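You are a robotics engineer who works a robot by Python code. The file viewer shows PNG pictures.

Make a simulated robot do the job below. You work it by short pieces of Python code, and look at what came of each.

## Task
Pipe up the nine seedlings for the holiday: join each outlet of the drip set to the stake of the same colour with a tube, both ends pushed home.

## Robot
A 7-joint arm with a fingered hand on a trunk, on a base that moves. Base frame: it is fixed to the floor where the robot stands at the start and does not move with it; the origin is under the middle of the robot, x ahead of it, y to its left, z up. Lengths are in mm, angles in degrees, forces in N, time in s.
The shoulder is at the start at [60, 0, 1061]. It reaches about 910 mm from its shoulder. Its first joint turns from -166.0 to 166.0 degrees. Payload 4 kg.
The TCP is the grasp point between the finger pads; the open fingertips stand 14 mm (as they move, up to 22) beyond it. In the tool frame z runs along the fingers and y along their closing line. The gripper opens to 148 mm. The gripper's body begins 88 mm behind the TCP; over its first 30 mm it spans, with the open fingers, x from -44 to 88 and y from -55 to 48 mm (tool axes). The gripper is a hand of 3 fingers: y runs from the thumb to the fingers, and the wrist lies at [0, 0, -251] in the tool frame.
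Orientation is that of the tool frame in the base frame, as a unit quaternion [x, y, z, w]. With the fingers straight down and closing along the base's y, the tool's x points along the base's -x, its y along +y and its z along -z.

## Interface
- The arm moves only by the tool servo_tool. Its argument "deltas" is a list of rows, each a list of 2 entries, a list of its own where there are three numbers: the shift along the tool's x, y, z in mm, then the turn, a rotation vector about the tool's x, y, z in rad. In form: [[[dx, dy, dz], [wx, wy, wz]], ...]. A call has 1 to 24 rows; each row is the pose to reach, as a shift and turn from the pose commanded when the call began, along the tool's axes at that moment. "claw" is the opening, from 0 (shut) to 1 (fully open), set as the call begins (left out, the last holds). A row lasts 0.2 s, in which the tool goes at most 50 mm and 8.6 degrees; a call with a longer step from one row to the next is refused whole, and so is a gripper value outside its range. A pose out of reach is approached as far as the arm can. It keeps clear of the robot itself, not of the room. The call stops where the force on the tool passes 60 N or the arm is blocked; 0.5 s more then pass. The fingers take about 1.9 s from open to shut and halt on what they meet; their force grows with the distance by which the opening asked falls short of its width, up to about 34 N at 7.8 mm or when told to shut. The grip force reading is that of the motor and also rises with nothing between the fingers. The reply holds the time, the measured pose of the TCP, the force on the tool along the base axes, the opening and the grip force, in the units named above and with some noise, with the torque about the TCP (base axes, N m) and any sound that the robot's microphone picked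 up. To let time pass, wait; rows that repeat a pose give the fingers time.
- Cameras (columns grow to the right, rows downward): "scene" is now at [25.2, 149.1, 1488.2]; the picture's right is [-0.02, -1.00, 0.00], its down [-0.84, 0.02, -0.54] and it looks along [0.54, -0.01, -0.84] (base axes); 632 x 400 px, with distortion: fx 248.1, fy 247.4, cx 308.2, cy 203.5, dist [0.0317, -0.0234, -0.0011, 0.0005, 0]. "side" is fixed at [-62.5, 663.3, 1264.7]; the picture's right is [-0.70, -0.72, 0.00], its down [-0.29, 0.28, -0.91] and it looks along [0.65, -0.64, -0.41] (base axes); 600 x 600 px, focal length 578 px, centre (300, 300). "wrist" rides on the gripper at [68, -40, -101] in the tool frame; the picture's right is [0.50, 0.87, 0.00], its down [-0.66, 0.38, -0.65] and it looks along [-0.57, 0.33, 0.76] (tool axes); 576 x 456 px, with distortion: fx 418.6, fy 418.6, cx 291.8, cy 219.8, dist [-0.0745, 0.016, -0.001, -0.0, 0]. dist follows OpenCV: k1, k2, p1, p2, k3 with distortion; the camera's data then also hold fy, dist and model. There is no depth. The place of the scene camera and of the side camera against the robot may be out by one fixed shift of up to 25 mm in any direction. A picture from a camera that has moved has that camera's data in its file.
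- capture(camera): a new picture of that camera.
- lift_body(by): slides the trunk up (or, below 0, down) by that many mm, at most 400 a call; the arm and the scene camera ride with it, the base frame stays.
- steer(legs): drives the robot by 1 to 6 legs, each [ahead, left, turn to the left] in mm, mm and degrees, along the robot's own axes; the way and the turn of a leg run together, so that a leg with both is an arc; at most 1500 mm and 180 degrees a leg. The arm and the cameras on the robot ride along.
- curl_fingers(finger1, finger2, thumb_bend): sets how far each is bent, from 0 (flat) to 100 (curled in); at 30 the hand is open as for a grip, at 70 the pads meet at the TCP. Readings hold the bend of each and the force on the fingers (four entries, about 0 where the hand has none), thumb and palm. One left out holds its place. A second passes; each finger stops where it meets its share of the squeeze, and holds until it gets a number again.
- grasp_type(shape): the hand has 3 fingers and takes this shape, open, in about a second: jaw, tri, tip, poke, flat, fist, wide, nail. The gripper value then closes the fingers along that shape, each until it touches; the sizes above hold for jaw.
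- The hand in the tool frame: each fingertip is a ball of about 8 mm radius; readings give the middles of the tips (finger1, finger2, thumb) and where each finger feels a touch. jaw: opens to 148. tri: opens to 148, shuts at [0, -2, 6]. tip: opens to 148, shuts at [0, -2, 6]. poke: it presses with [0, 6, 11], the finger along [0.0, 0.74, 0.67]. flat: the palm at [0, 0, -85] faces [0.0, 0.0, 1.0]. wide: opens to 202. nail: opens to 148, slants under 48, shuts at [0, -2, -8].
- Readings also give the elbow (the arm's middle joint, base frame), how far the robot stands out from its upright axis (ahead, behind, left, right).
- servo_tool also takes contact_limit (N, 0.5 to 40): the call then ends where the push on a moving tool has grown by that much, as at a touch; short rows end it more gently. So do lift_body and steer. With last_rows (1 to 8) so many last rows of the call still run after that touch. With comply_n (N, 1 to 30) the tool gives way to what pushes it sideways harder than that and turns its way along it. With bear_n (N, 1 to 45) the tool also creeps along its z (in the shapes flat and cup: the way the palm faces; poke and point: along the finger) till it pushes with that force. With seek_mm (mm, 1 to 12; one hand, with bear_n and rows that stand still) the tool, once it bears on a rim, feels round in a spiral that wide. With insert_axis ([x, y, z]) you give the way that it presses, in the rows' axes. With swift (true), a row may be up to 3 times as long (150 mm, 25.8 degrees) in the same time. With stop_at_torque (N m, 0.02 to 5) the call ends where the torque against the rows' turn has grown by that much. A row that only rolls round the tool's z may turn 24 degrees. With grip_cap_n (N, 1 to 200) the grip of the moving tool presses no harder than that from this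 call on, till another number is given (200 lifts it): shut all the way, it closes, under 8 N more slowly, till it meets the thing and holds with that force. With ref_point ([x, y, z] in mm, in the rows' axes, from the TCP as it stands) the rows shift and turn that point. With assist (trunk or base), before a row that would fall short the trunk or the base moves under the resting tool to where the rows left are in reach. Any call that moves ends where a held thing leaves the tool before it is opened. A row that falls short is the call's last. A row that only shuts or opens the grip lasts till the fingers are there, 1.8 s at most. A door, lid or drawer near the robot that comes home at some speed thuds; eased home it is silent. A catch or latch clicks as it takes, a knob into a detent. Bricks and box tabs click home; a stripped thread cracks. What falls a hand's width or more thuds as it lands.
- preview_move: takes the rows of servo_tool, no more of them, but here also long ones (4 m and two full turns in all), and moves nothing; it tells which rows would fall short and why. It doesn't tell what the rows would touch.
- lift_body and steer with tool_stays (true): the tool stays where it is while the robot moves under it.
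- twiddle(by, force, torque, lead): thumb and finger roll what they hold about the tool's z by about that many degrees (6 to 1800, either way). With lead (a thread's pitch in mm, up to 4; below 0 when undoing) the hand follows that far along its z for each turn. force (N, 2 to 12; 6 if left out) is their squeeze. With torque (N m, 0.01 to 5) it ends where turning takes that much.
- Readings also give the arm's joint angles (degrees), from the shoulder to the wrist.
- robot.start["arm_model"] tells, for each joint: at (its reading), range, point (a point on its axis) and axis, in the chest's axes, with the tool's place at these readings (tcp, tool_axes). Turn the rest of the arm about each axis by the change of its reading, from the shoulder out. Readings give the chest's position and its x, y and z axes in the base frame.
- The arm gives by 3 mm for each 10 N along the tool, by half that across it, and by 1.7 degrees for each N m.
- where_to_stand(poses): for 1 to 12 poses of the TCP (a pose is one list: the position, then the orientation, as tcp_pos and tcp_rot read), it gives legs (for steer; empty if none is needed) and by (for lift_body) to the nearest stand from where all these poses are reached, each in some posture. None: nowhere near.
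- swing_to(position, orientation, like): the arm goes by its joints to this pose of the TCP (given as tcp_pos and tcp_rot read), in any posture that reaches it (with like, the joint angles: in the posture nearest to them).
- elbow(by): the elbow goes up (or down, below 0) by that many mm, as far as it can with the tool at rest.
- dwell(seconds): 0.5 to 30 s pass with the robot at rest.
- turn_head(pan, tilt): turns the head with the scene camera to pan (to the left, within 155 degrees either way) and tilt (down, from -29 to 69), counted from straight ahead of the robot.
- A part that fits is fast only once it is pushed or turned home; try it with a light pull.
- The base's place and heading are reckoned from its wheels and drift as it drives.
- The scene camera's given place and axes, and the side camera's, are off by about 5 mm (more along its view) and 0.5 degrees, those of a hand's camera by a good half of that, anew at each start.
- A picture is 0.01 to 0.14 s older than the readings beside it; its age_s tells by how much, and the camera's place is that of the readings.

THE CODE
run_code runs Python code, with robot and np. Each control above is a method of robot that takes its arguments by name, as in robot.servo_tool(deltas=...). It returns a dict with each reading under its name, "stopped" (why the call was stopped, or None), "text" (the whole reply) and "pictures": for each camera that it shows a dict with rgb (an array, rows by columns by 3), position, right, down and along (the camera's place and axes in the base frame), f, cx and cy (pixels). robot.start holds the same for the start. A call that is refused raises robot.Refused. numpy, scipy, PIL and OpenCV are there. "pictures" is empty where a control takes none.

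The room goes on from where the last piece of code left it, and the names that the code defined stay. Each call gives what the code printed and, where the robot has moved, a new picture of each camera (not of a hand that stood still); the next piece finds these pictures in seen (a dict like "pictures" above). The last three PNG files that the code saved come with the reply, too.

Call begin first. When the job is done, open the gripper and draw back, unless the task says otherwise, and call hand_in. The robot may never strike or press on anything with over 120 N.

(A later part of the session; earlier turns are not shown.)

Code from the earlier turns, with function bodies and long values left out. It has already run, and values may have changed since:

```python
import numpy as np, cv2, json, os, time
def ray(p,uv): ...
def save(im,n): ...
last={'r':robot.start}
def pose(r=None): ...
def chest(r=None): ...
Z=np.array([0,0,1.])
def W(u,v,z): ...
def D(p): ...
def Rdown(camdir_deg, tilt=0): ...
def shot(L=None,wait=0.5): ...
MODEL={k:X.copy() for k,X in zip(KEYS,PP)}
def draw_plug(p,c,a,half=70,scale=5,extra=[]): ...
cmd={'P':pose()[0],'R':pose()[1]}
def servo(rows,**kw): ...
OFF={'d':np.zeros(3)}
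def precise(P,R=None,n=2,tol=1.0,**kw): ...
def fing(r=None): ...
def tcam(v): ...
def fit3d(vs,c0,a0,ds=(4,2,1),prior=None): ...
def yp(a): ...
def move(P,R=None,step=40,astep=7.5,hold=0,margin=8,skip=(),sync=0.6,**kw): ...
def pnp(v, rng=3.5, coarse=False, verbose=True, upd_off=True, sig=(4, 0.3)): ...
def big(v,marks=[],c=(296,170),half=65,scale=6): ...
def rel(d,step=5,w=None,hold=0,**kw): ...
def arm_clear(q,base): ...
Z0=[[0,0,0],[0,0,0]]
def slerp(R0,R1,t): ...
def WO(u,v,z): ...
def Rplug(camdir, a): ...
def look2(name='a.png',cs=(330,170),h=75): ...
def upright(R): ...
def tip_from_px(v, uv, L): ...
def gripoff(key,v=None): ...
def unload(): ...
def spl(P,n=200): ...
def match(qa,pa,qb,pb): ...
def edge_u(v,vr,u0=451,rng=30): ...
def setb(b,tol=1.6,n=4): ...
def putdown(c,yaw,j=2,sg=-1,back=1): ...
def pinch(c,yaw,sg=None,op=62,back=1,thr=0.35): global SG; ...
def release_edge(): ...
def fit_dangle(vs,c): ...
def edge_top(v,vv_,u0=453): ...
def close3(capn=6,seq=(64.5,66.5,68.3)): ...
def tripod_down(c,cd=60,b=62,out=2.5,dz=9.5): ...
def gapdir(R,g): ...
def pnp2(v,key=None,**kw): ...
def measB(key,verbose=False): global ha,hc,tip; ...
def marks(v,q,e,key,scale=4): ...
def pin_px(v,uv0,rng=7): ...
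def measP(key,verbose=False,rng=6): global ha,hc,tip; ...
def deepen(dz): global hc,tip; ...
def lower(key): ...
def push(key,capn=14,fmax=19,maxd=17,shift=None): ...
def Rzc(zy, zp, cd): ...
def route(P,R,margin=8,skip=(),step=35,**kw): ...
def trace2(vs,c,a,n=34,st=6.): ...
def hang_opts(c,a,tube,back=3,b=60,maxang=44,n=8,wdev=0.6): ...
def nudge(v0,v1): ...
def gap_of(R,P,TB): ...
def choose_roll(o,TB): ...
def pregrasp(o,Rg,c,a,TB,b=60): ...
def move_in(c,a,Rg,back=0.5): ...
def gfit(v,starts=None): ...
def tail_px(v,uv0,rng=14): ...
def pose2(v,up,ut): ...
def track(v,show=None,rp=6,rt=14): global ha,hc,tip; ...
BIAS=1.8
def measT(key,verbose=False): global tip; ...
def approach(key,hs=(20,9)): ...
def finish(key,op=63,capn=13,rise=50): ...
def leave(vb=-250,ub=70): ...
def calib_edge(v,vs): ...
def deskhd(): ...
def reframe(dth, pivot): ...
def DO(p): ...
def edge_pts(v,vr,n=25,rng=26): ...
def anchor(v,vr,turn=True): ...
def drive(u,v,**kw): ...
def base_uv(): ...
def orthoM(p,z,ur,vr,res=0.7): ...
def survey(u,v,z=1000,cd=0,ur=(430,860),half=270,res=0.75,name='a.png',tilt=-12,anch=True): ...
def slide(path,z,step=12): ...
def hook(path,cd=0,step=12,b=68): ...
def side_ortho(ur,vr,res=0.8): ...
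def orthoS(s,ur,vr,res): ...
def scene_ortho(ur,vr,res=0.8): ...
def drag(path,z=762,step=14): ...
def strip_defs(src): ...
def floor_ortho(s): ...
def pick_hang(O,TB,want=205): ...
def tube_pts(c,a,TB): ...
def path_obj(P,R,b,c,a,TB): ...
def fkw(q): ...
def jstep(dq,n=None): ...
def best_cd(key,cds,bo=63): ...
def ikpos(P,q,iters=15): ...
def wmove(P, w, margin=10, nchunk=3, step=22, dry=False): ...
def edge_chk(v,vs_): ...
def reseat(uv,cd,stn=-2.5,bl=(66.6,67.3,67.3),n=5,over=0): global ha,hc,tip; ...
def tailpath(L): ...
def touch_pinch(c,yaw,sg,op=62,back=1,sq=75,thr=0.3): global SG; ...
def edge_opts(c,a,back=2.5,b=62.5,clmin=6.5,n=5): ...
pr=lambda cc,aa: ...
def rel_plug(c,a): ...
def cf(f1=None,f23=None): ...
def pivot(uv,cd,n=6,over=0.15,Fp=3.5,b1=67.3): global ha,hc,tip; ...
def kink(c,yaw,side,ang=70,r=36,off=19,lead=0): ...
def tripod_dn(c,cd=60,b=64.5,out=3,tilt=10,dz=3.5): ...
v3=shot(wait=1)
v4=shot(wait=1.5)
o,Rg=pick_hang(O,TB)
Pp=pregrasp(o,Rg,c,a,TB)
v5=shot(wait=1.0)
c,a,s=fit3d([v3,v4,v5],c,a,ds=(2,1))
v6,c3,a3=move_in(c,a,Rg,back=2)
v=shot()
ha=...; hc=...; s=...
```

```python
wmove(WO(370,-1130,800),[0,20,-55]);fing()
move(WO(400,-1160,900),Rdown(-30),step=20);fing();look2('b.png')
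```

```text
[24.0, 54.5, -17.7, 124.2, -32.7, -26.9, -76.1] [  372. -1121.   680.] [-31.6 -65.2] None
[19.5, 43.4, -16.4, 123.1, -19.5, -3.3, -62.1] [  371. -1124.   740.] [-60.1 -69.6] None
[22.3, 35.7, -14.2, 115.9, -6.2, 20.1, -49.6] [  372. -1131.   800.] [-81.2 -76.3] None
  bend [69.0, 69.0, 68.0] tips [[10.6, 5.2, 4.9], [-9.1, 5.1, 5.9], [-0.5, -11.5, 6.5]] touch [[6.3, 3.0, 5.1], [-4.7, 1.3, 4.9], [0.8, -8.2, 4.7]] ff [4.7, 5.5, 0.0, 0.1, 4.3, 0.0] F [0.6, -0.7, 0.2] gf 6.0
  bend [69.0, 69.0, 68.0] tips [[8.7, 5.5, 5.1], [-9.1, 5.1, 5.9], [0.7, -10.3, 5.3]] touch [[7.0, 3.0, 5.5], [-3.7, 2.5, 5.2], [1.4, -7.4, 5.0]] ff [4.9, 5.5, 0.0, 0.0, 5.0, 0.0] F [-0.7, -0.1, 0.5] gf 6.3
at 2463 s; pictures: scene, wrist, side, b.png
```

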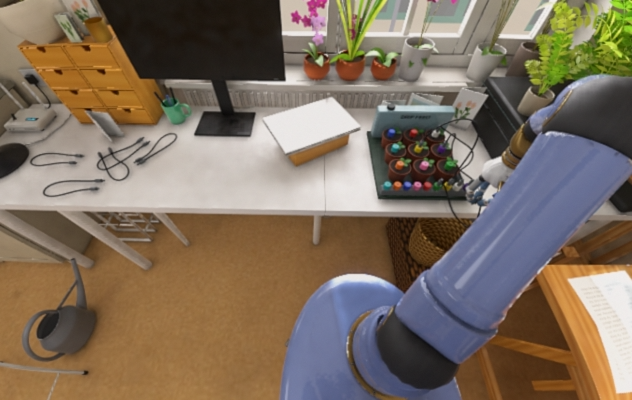

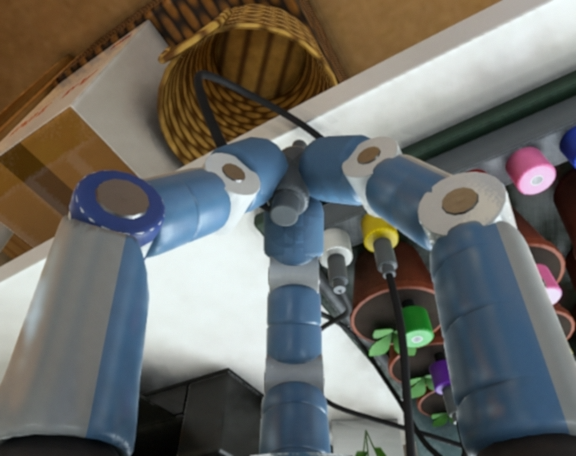

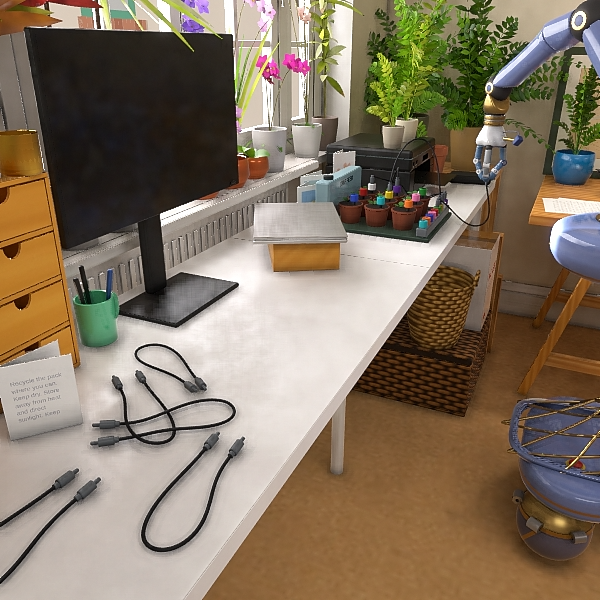

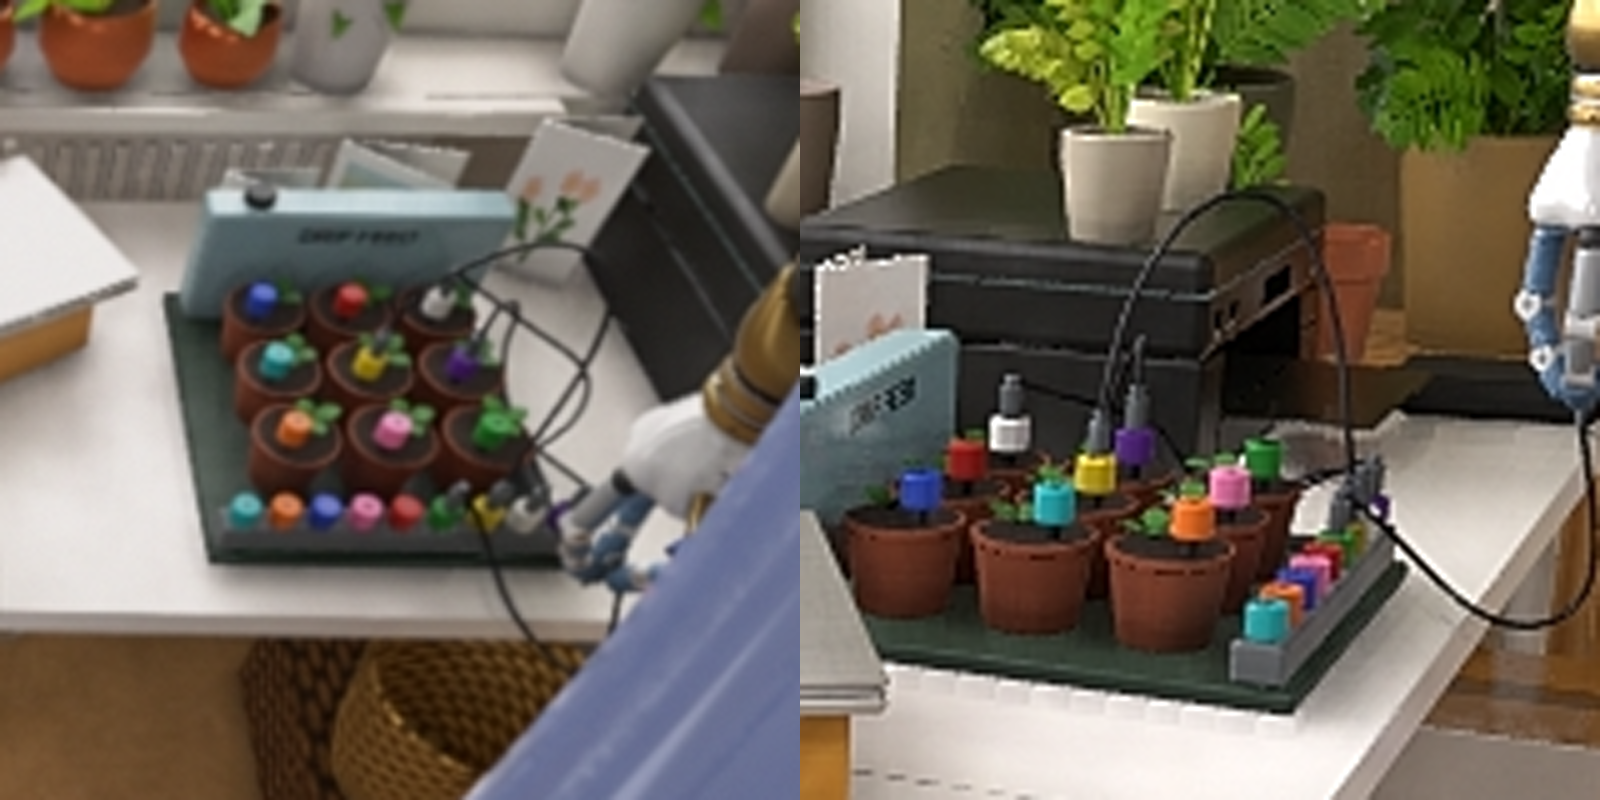

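```python
key='s_green'
move(WO(440,-1200,950),Rdown(-10),step=20)
drive(70,-920,tool_stays=True);fing();print(base_uv(),DO(pose()[0]),last['r']['joint angles'])
v=shot(wait=1);q,n=pnp(v,coarse=True);print(D(OFF['d']))
hc,ha,s=gfit(v,[(hc,ha)]);tip=hc+21.5*ha
best_cd(key,range(-30,91,15),bo=60)
```

```text
base [  95.84 -896.3 ] 17.8 None
  bend [69.0, 69.0, 68.0] tips [[8.7, 5.5, 5.1], [-9.1, 5.1, 5.9], [0.7, -10.3, 5.3]] touch [[5.4, 3.3, 5.6], [-3.7, 1.4, 5.4], [0.8, -7.9, 5.1]] ff [4.7, 5.4, 0.0, 0.1, 5.1, 0.0] F [0.6, 0.5, -1.4] gf 6.2
[  71.23 -916.48] [  437.9  -1198.96   950.8 ] [44.6, 16.9, 2.9, 109.5, -1.2, 53.7, -90.8]
coarse [ 8.61 18.18  0.  ] 3.0
pnp n 2 inl 2 med 0.21 dx [-0.2   0.35 -1.84] [-0.18  0.32 -0.46]
[ 9.63 18.51  0.  ]
hc [-0.38 -0.79  9.99] ha [0.1  0.09 0.99] tilt 8 s 0.35 stations [-3.4 -4.3 -5.4] d [11.6 10.4  9.2]
-30 [(30.7, 'pots', 'f0_2'), (42.1, 's_purple', 'f1_1')] (28.9, 'pots', 'f0_2') [ 24. -10.  47. -49.] 0.0
-15 [(30.7, 'pots', 'f0_2'), (38.7, 's_purple', 'f1_0')] (28.9, 'pots', 'f0_2') [ 26. -11.  44. -63.] 0.0
0 [(30.7, 'pots', 'f0_2'), (39.3, 's_purple', 'f1_0')] (28.9, 'pots', 'f0_2') [ 28. -11.  42. -78.] 0.0
15 [(30.7, 'pots', 'f0_2'), (43.6, 's_purple', 'f1_1')] (28.9, 'pots', 'f0_2') [ 31. -12.  40. -93.] 0.0
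30 [(30.7, 'pots', 'f0_2'), (42.1, 'o_yellow', 'f0_2')] (28.9, 'pots', 'f0_2') [  35.  -13.   38. -108.] 0.0
45 [(30.7, 'pots', 'f0_2'), (40.7, 'o_yellow', 'f0_2')] (28.9, 'pots', 'f0_2') [  41.  -15.   38. -122.] 0.0
60 [(30.7, 'pots', 'f0_2'), (40.2, 'o_yellow', 'f0_2')] (28.8, 'o_yellow', 'f0_2') [  49.  -20.   39. -134.] 0.0
75 [(30.7, 'pots', 'f0_2'), (40.8, 'o_yellow', 'f0_2')] (28.9, 'pots', 'f0_2') [  57.  -27.   42. -145.] 0.0
90 [(30.7, 'pots', 'f0_2'), (42.3, 'o_yellow', 'f0_2')] (28.9, 'pots', 'f0_2') [  64.  -35.   47. -155.] 0.0
at 2469 s; pictures: scene, wrist, side
```

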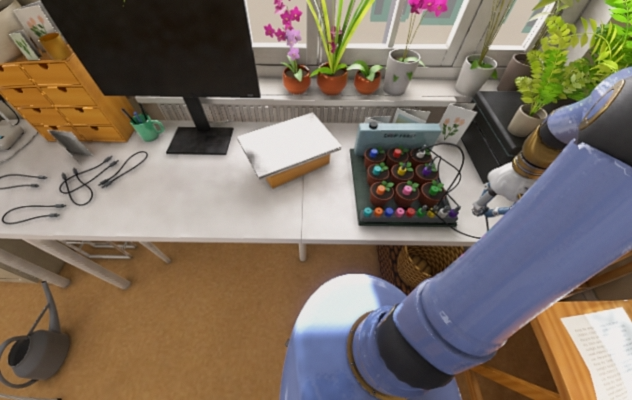

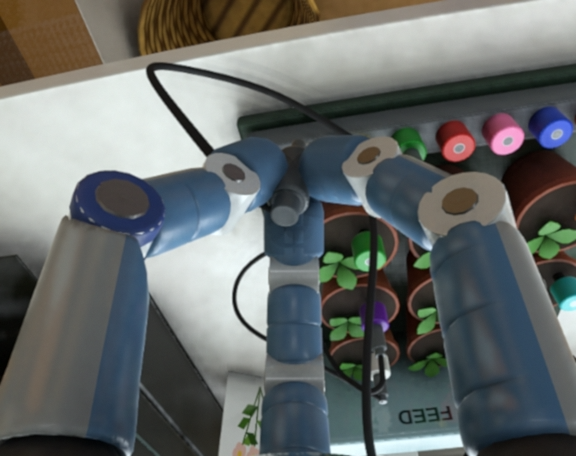

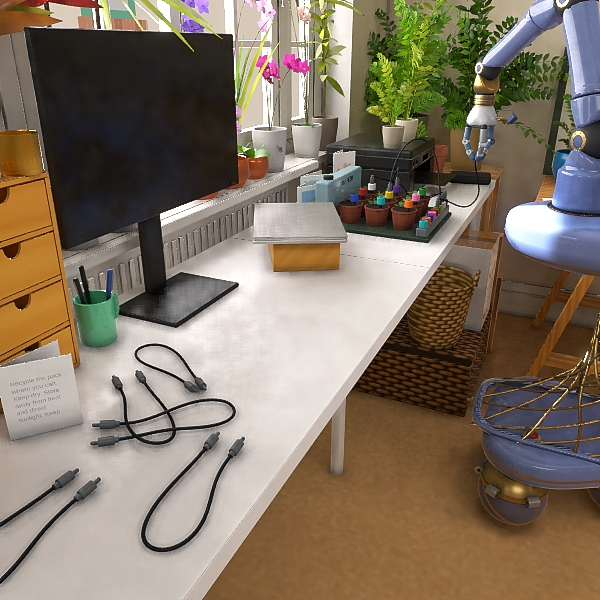

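```python
Rr=Rplug(30,ha)
route(WO(490,-1265,925),Rr,step=18);route(WO(585,-1262,915),Rr,step=15);v=shot();print(last['r']['contact_force'])
q,n=pnp(v,coarse=True);print(D(OFF['d']))
look2('b.png')
```

```text
[-0.3, -0.6, 0.0]
coarse [23.63 16.51  0.  ] 4.0
pnp n 3 inl 3 med 0.04 dx [ 1.28 -1.36 -0.48] [-0.09  0.03  0.58]
[23.39 16.95  0.  ]
at 2473 s; pictures: scene, wrist, side, b.png
```

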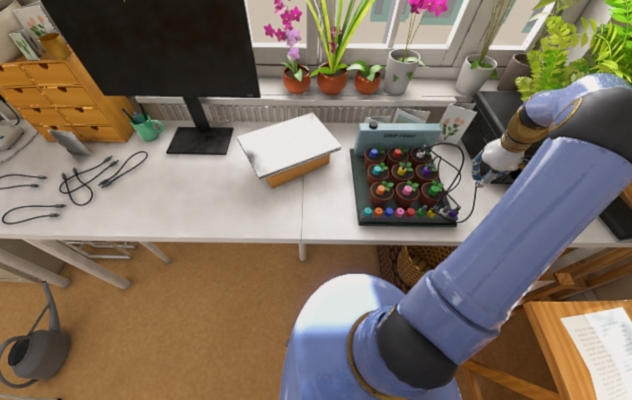

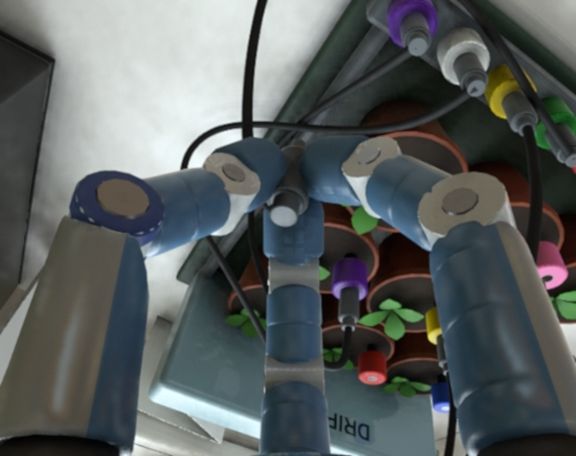

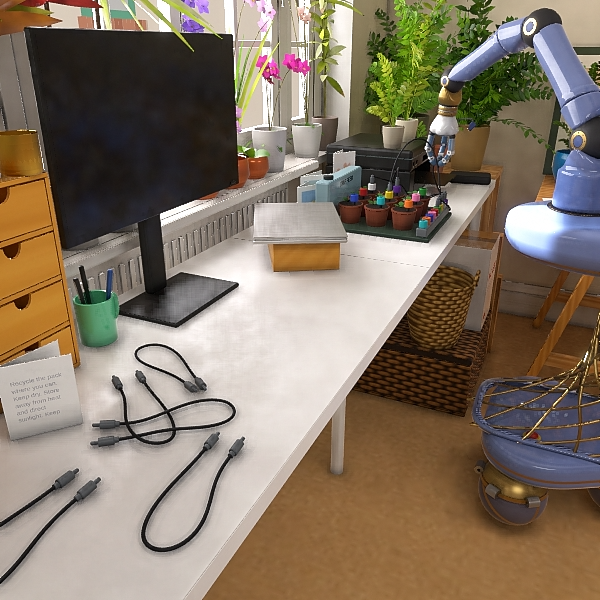

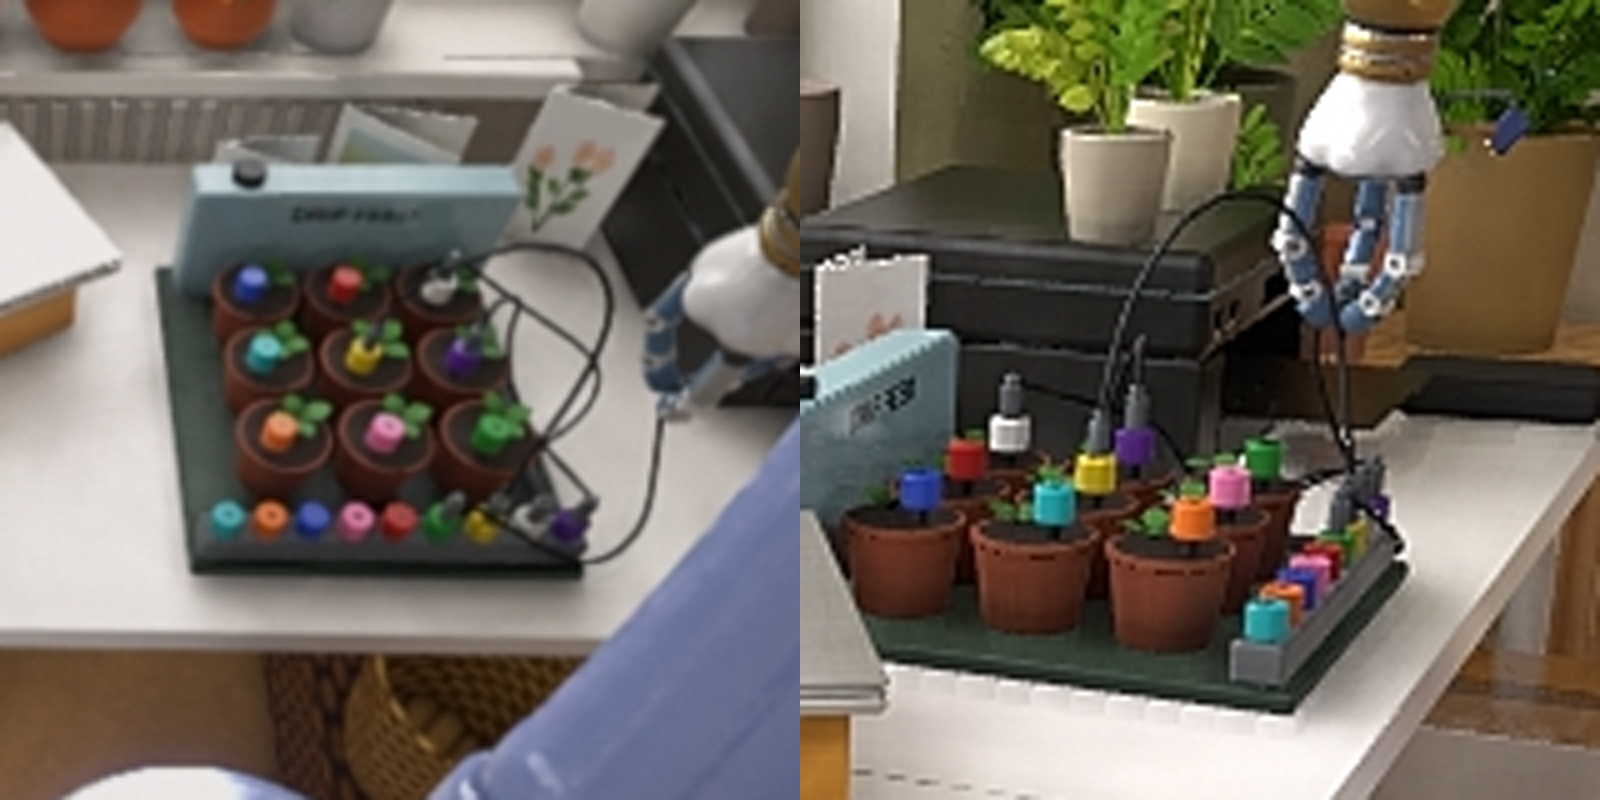

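```python
route(MODEL[key]+OFF['d']+Z*35-Rr.apply(tip),Rr,step=10);print(last['r']['contact_force'])
v=shot();hc,ha,s=gfit(v,[(hc,ha)]);tip=hc+21.5*ha;track(v,show='b.png')
d=approach(key)
```

```text
[-0.1, -0.5, -0.2]
hc [-0.57 -0.71  9.95] ha [0.1  0.08 0.99] tilt 7 s 0.3 stations [-3.4 -4.4 -5.3] d [11.7 10.4  9.3]
track 0.47 0.87 hc [-0.6  -0.88 10.14] ha [0.11 0.09 0.99] d [11.9 10.5  9.2] st [-3.5 -4.6 -5.5]
track 0.47 0.88 hc [-0.56 -0.9  10.14] ha [0.11 0.08 0.99] d [11.8 10.5  9.1] st [-3.4 -4.7 -5.4]
  pin-hole [-0.21  0.33 31.39] tilt [-0.7 -0.6] n 4 True F [-0.16, -0.38, -0.48]
clear at home (33.7, 'pots', 'f0_2')
track 0.47 0.89 hc [-0.67 -1.27 10.47] ha [0.12 0.06 0.99] d [12.1 10.5  9. ] st [-3.9 -5.2 -5.5]
  pin-hole [ 0.52 -1.72 21.19] tilt [-0.6 -1.7] n 3 True F [0.09, -0.56, 0.72]
track 0.88 0.89 hc [-0.57 -0.99 10.16] ha [0.11 0.07 0.99] d [11.9 10.5  9.1] st [-3.5 -4.7 -5.4]
  pin-hole [0.45 0.08 8.65] tilt [0.4 1.3] n 3 True F [0.07, -0.58, 0.57]
depth -3.7 None [0.04, -0.27, 1.53]
  bend [69.0, 69.0, 68.0] tips [[8.7, 5.5, 5.1], [-9.1, 5.1, 6.0], [0.7, -10.3, 5.3]] touch [[6.6, 3.4, 6.3], [-4.8, 1.5, 5.0], [0.9, -7.6, 5.4]] ff [4.9, 5.5, 0.0, 0.0, 5.1, 0.0] F [-1.5, -0.5, 1.0] gf 6.7
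at 2483 s; pictures: scene, wrist, side, b.png, a.png
```

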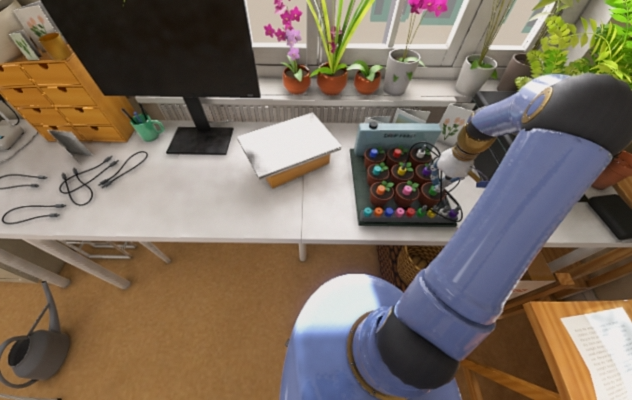

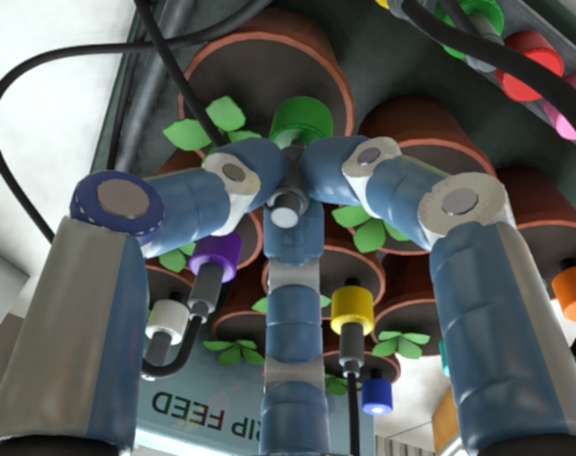

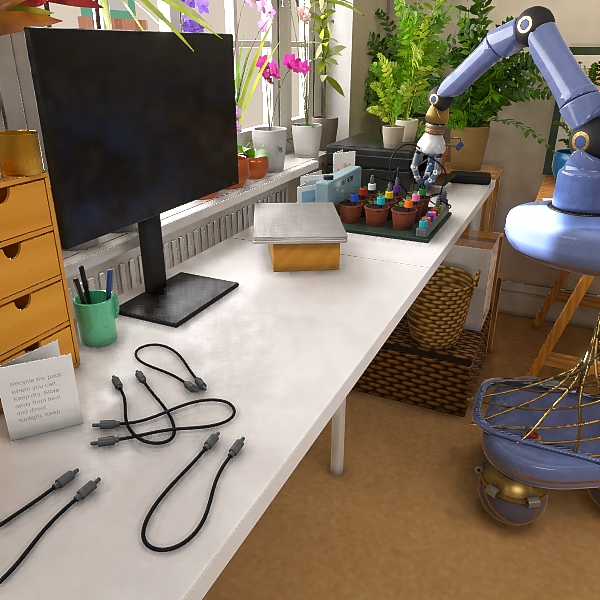

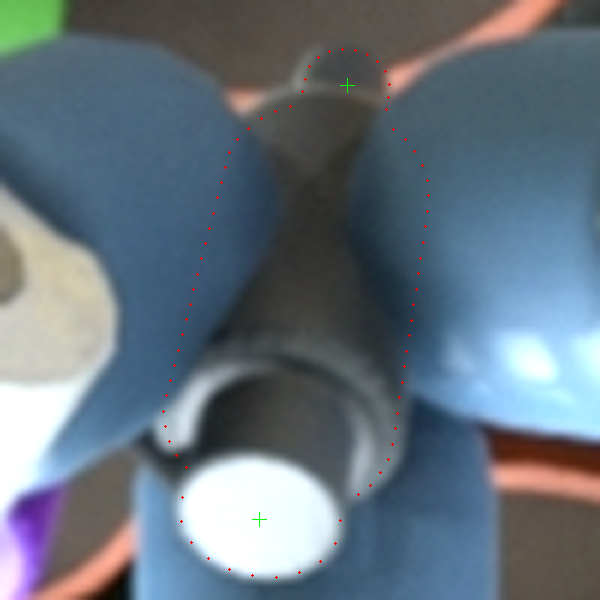

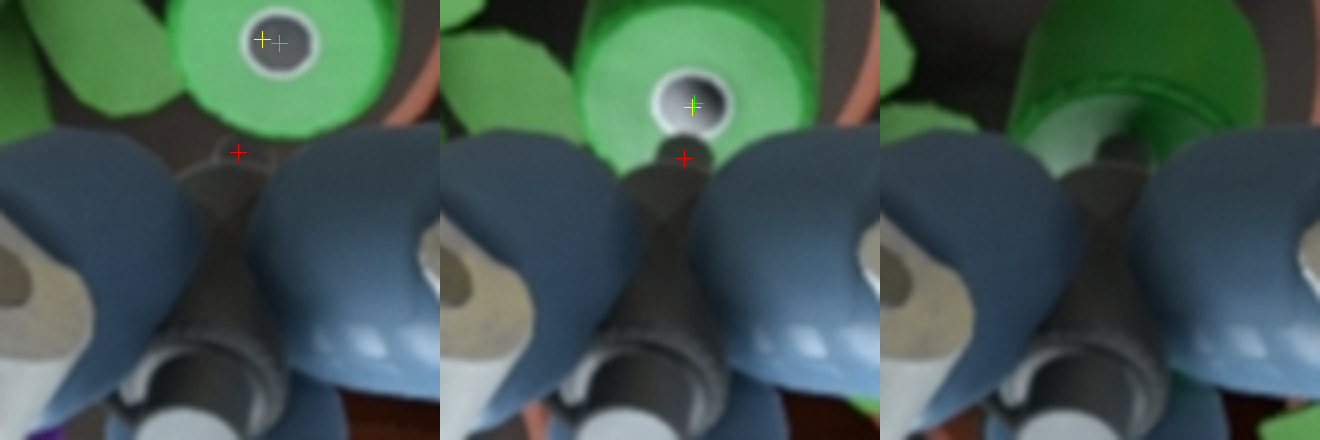

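```python
ok=finish(key,op=61,rise=45);print(ok,last['r']['contact_force'])
```

```text
2.0 dz -0.4 F [ 0.1 -0.4  5. ] [10.9, 11.3] 11.5 [70.0, 70.0, 67.0]  
3.5 dz -0.2 F [ 0.2 -0.2  7.5] [11.5, 11.8] 12.1 [70.0, 70.0, 67.0]  
5.0 dz 0.9 F [-0.1  0.4  9.6] [12.0, 12.1] 12.4 [70.0, 70.0, 67.0]  
6.5 dz 0.9 F [-0.4  0.3  9.9] [12.0, 12.0] 12.7 [70.0, 70.0, 67.0]  
8.0 dz 1.3 F [ 0.1 -0.4 14.3] [13.1, 12.5] 13.9 [70.0, 70.0, 67.0]  
9.5 dz 0.7 F [-0.5  0.1 18.4] [13.9, 13.3] 14.6 [70.0, 70.0, 67.0]  
11.0 dz 1.0 F [-0.2  0.  21.4] [14.5, 13.8] 15.1 [70.0, 70.0, 67.0]  
False [-1.6, 0.8, 23.0]
at 2488 s; pictures: scene, wrist, side, a.png
```

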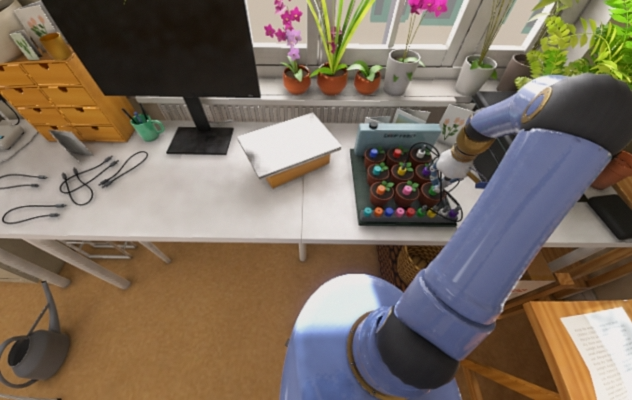

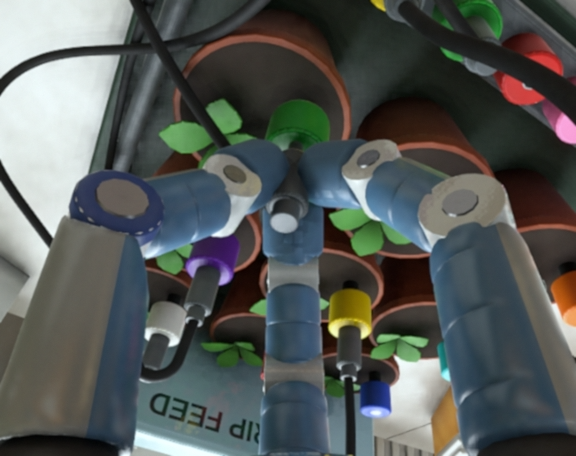

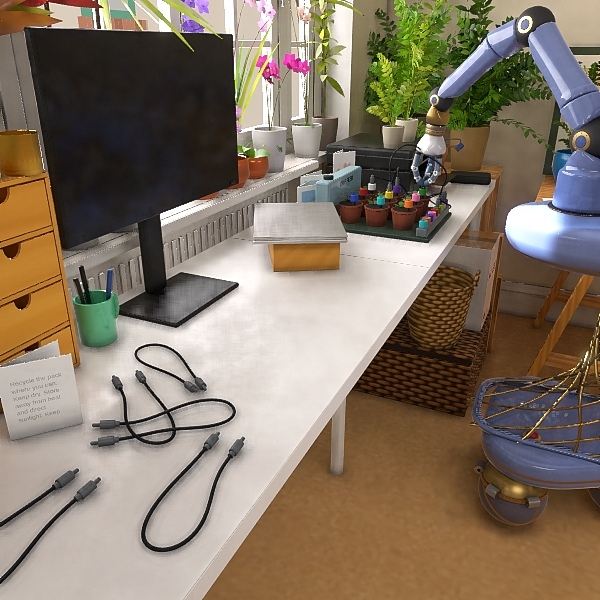

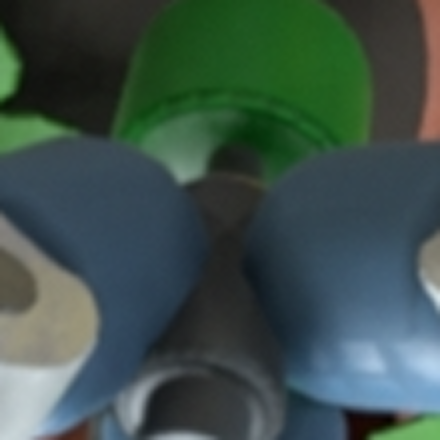

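```python
unload();zc=pose()[0][2];v=shot();q,n=pnp(v);track(v,rp=4,rt=6);print('BIAS',BIAS)
t0_=hc+21.5*ha;Pt,Rt=q['tool'];print('tip rel hole (no bias)',D(Pt+Rt.apply(t0_)-MODEL[key]),last['r']['mean force'])
im0=big(v,c=(292,160),half=55,scale=4)
servo([Z0]*2,claw=0,grip_cap_n=7)
rel(Z*9,step=3);v,q,e,ax=measT(key);save(np.hstack([im0,marks(v,q,e,key)]),'a.png');fing()
```

```text
F [0.22, 0.44, 1.06]
pnp n 2 inl 2 med 0.02 dx [ 2.9   0.06 -0.43] [-0.1  -0.01  0.7 ]
track 0.59 0.86 hc [-0.06 -1.52  8.74] ha [0.11 0.05 0.99] d [11.2  9.7  8.7] st [-3.6 -4.5 -3.7]
BIAS 1.8
tip rel hole (no bias) [-1.33  0.62 -2.07] [-0.15, -0.4, 1.14]
track 0.89 0.82 hc [ 0.36 -1.95  8.7 ] ha [0.11 0.06 0.99] d [11.7 10.9  9.6] st [-2.8 -3.6 -2.6]
  pin-hole [-5.59  3.74  3.19] tilt [0.5 0.5] n 3 False F [0.35, 0.0, 0.37]
  bend [69.0, 69.0, 68.0] tips [[9.2, 5.1, 4.5], [-8.5, 4.7, 5.7], [-0.1, -11.7, 6.7]] touch [[6.5, 1.4, 4.5], [-3.9, 1.4, 4.6], [0.8, -8.4, 4.2]] ff [5.4, 6.6, 0.0, 0.0, 5.8, 0.0] F [-0.1, -0.8, 1.2] gf 6.9
at 2494 s; pictures: scene, wrist, side, a.png
```

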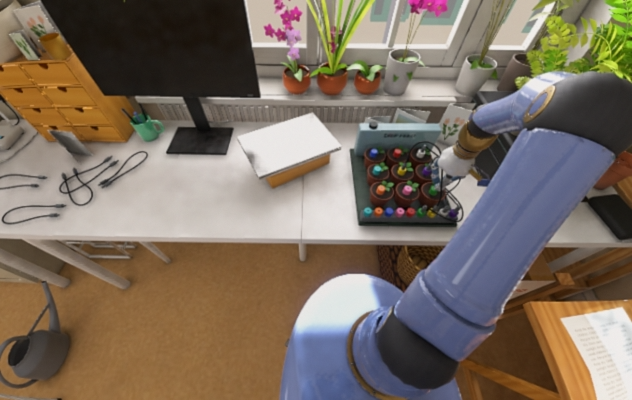

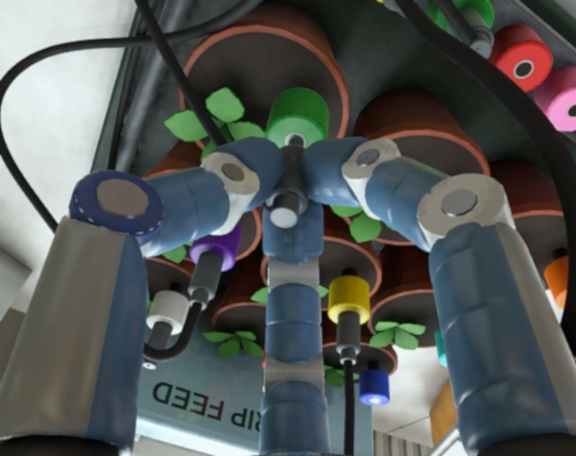

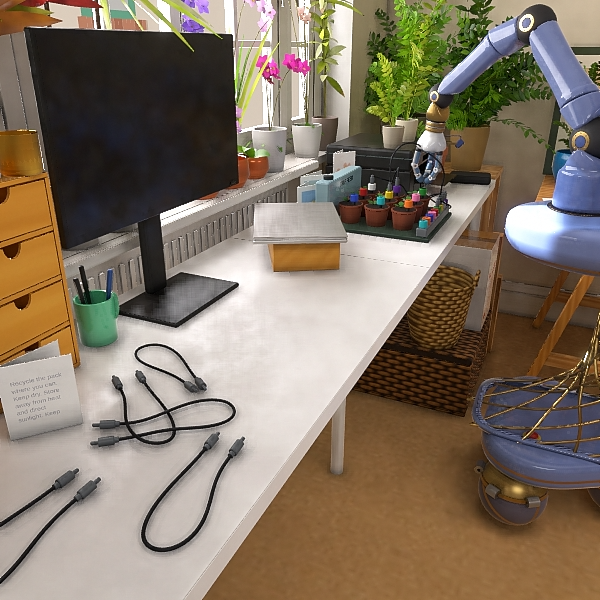

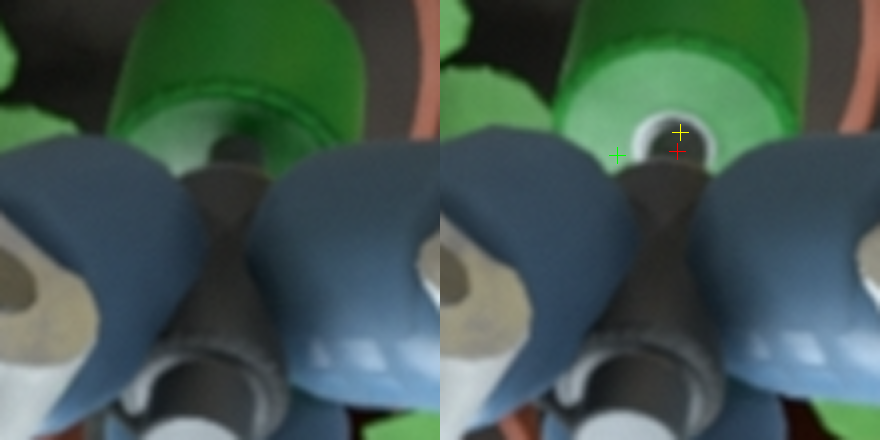

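```python
dr=ray(v,(296,142.5));dr=dr/-dr[2];print(D(dr))
rel(dr*7.5,step=1.5);v=shot();im1=big(v,c=(292,160),half=55,scale=4);print(last['r']['mean force'],zc-pose()[0][2])
r=rel(-Z*5+np.r_[dr[:2],0]*0.7,step=1,contact_limit=2.5);v=shot();print(r['stopped'],last['r']['mean force'],'below contact',zc-pose()[0][2])
save(np.hstack([im1,big(v,c=(292,160),half=55,scale=4)]),'a.png')
```

```text
[ 0.64  0.26 -1.  ]
[0.02, -0.04, 0.72] -2.300000000000068
stopped in row 6: the force on the tool changed by as much as was asked; the commanded pose now lies on the row's line, as far along as the tool got [-0.35, 0.01, 0.83] below contact 2.099999999999909
at 2500 s; pictures: scene, wrist, side, a.png
```

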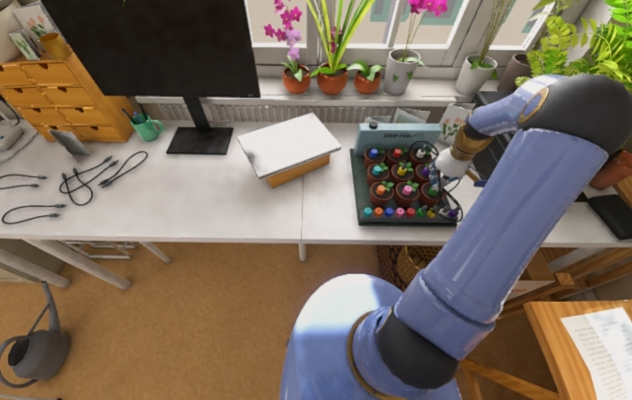

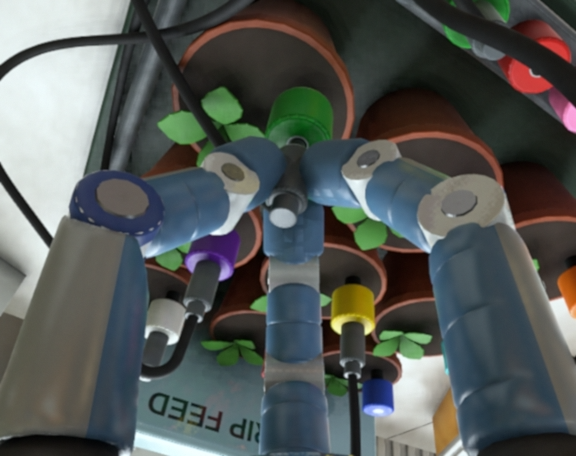

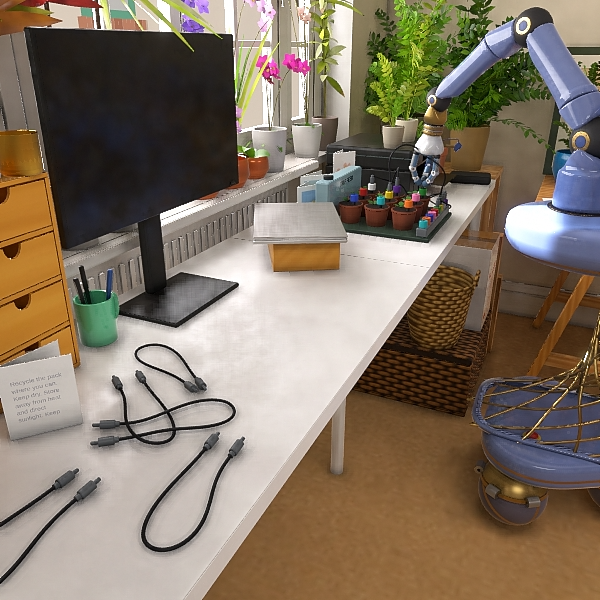

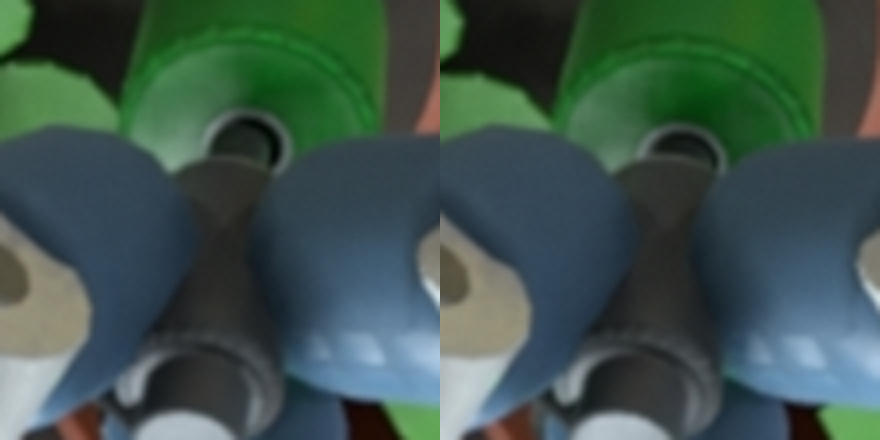

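```python
ok=finish(key,op=61,rise=45);print(ok,last['r']['contact_force'])
```

```text
2.0 dz 0.9 F [-1.6  0.2  4. ] [11.8, 10.7] 11.8 [69.0, 70.0, 68.0]  
3.5 dz 2.8 F [-0.5  0.1  4.3] [11.2, 10.8] 11.9 [69.0, 70.0, 68.0]  
5.0 dz 3.7 F [-0.6  0.3  5.7] [11.3, 11.0] 11.9 [69.0, 70.0, 68.0]  
6.5 dz 4.1 F [-2.8  0.8  7.2] [13.7, 10.7] 11.9 [69.0, 70.0, 68.0]  
8.0 dz 3.5 F [-3.1  2.3  8.6] [14.6, 10.9] 11.7 [69.0, 70.0, 68.0]  
9.5 dz 4.1 F [-1.4  0.9 10.5] [13.0, 11.1] 12.4 [69.0, 70.0, 68.0]  
11.0 dz 5.8 F [-0.7 -0.1  9.2] [12.1, 11.3] 12.7 [69.0, 70.0, 68.0]  
  >> ['heard: snap']
12.5 dz 8.5 F [-1.1 -0.2  8.8] [11.9, 11.3] 12.7 [69.0, 70.0, 68.0] SNAP 
14.0 dz 9.0 F [-0.6  0.3 10.9] [12.3, 11.4] 13.0 [70.0, 70.0, 68.0] SNAP 
15.5 dz 10.0 F [ 0.7  0.2 14.2] [12.6, 12.5] 13.8 [70.0, 70.0, 68.0] SNAP 
F [-0.27, 1.09, 1.2]
rise stopped in row 5: the force on the tool changed by as much as was asked; the commanded pose now lies on the row's line, as far along as the tool got
True [-0.2, -0.6, 0.3]
at 2514 s; pictures: scene, wrist, side, a.png
```

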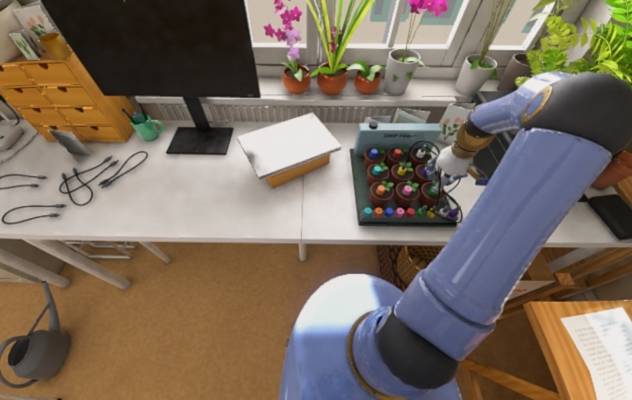

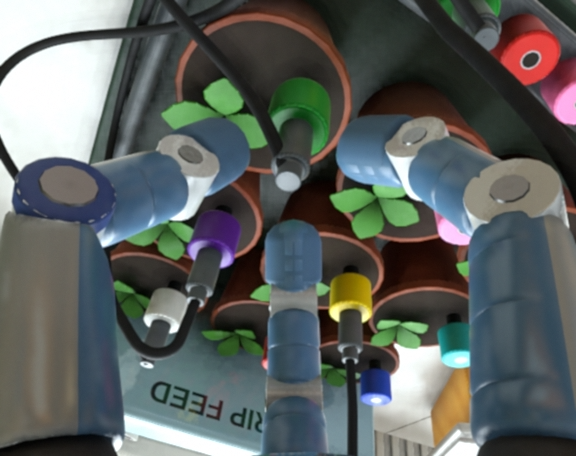

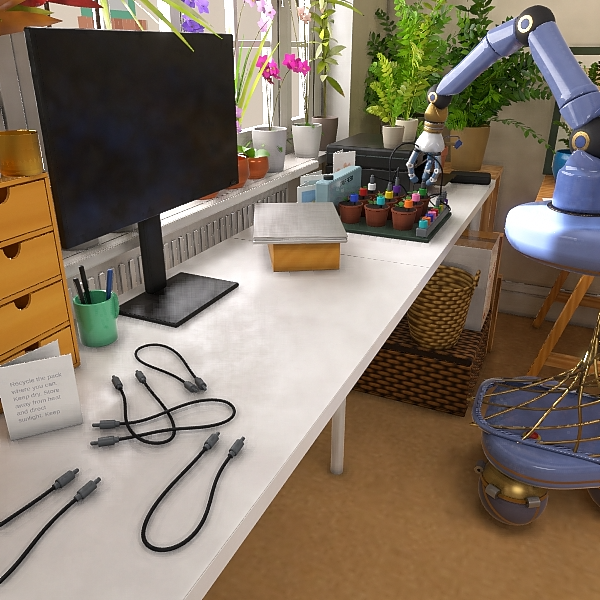

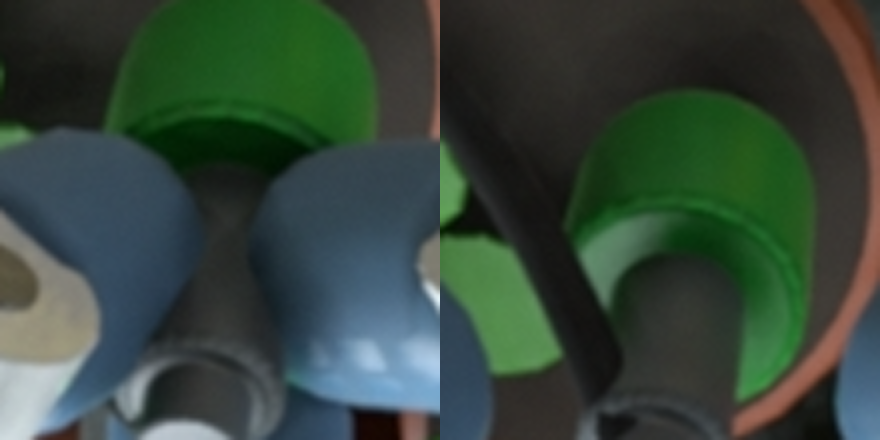

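```python
OFF['d']=W(23.4,17,0)
r=rel(Z*25,step=8,contact_limit=4);print(r['stopped'],DO(pose()[0]))
r=rel(W(-5,-85,10),step=10,contact_limit=4);print(r['stopped'],DO(pose()[0]))
look2('b.png')
```

```text
stopped in row 3: the force on the tool changed by as much as was asked; the commanded pose now lies on the row's line, as far along as the tool got [  593.47 -1160.64   880.5 ]
None [  589.59 -1247.82   890.5 ]
at 2520 s; pictures: scene, wrist, side, b.png
```

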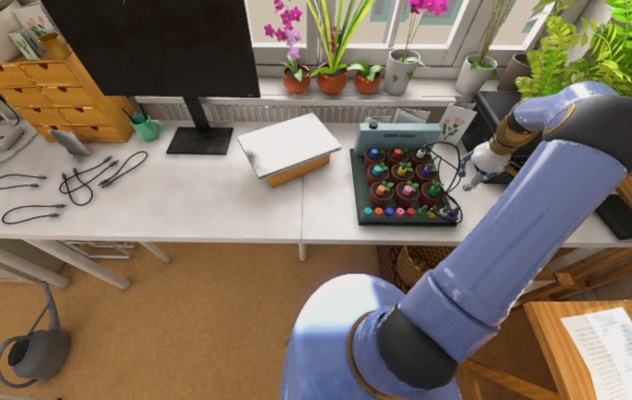

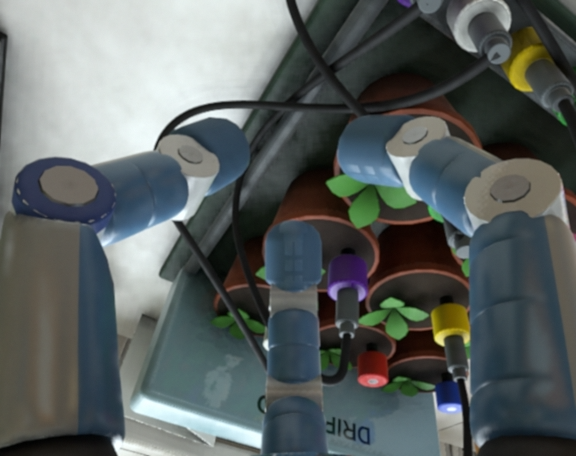

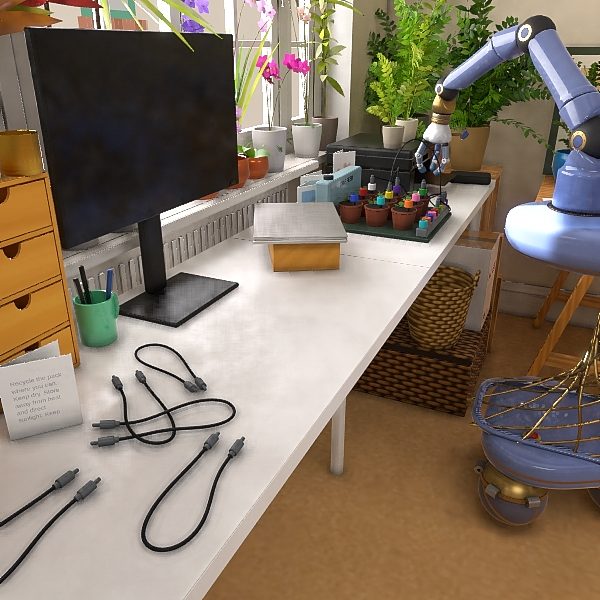

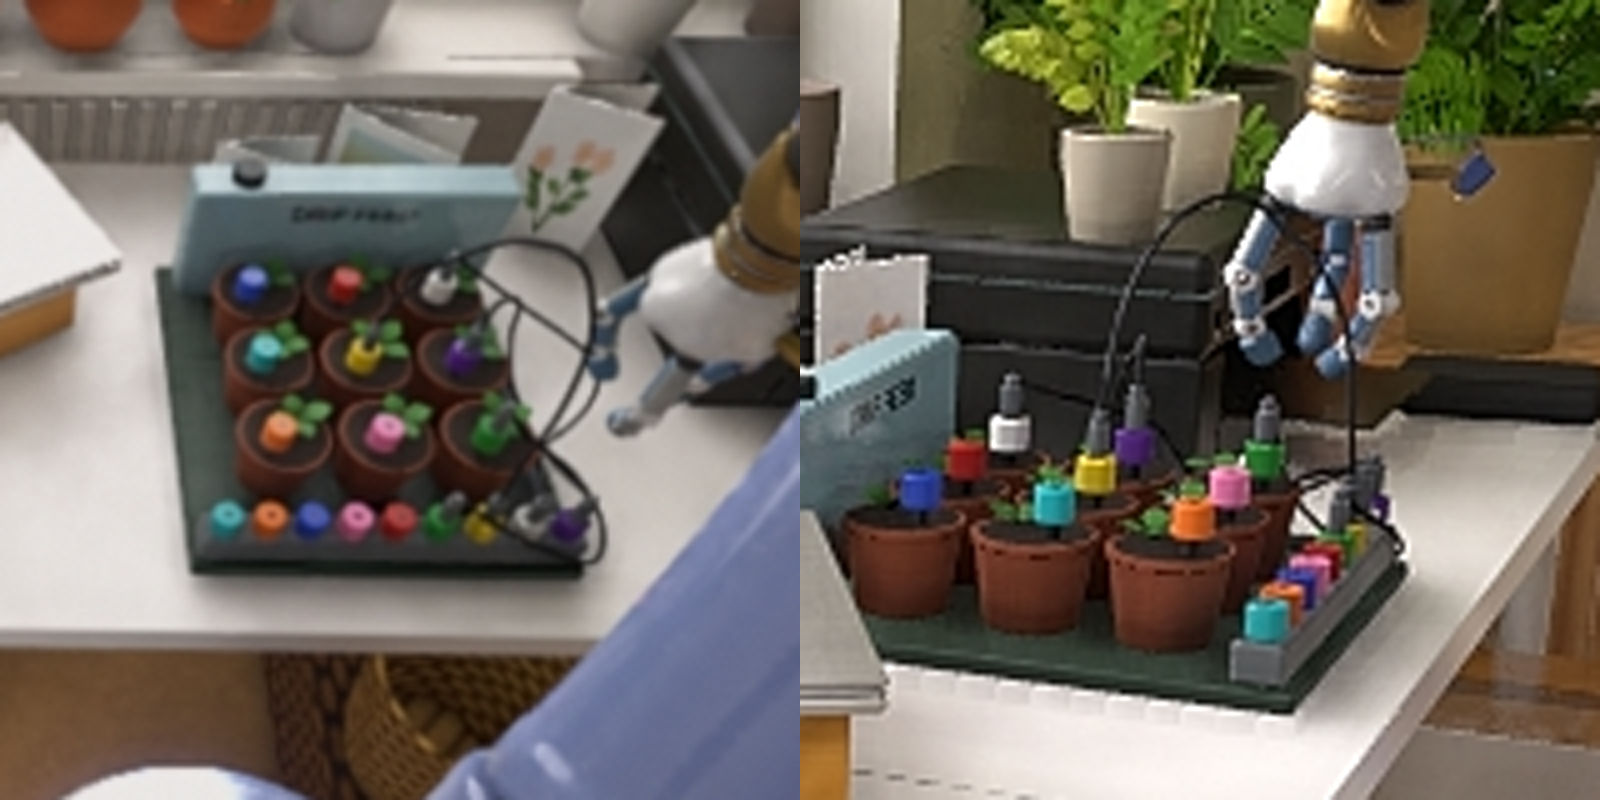

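```python
r=rel(W(-30,-25,0),step=10,contact_limit=4);print(r['stopped'])
r=rel(W(-90,0,30),step=15,contact_limit=4);print(r['stopped'])
move(WO(430,-1200,1000),Rdown(0));look2('b.png');print(last['r']['contact_force'])
move(WO(450,-1000,1060),Rdown(0))
drive(20,-920);drive(20,-200);setb([40]*3)
OFF['d']=W(30,14,0)
p=survey(490,-60,z=1000,ur=(420,900),half=300,res=0.75);print(base_uv(),D(OFF['d']))
```

```text
None
None
[-0.5, 0.2, -0.8]
base [  44.26 -905.17] 17.6 None
base [  35.53 -218.74] 18.5 None
edge du 7.9 dth -0.07 inl 11 22
[   5.56 -232.97] [30. 14.  0.]
at 2540 s; pictures: scene, wrist, side, b.png, a.png
```

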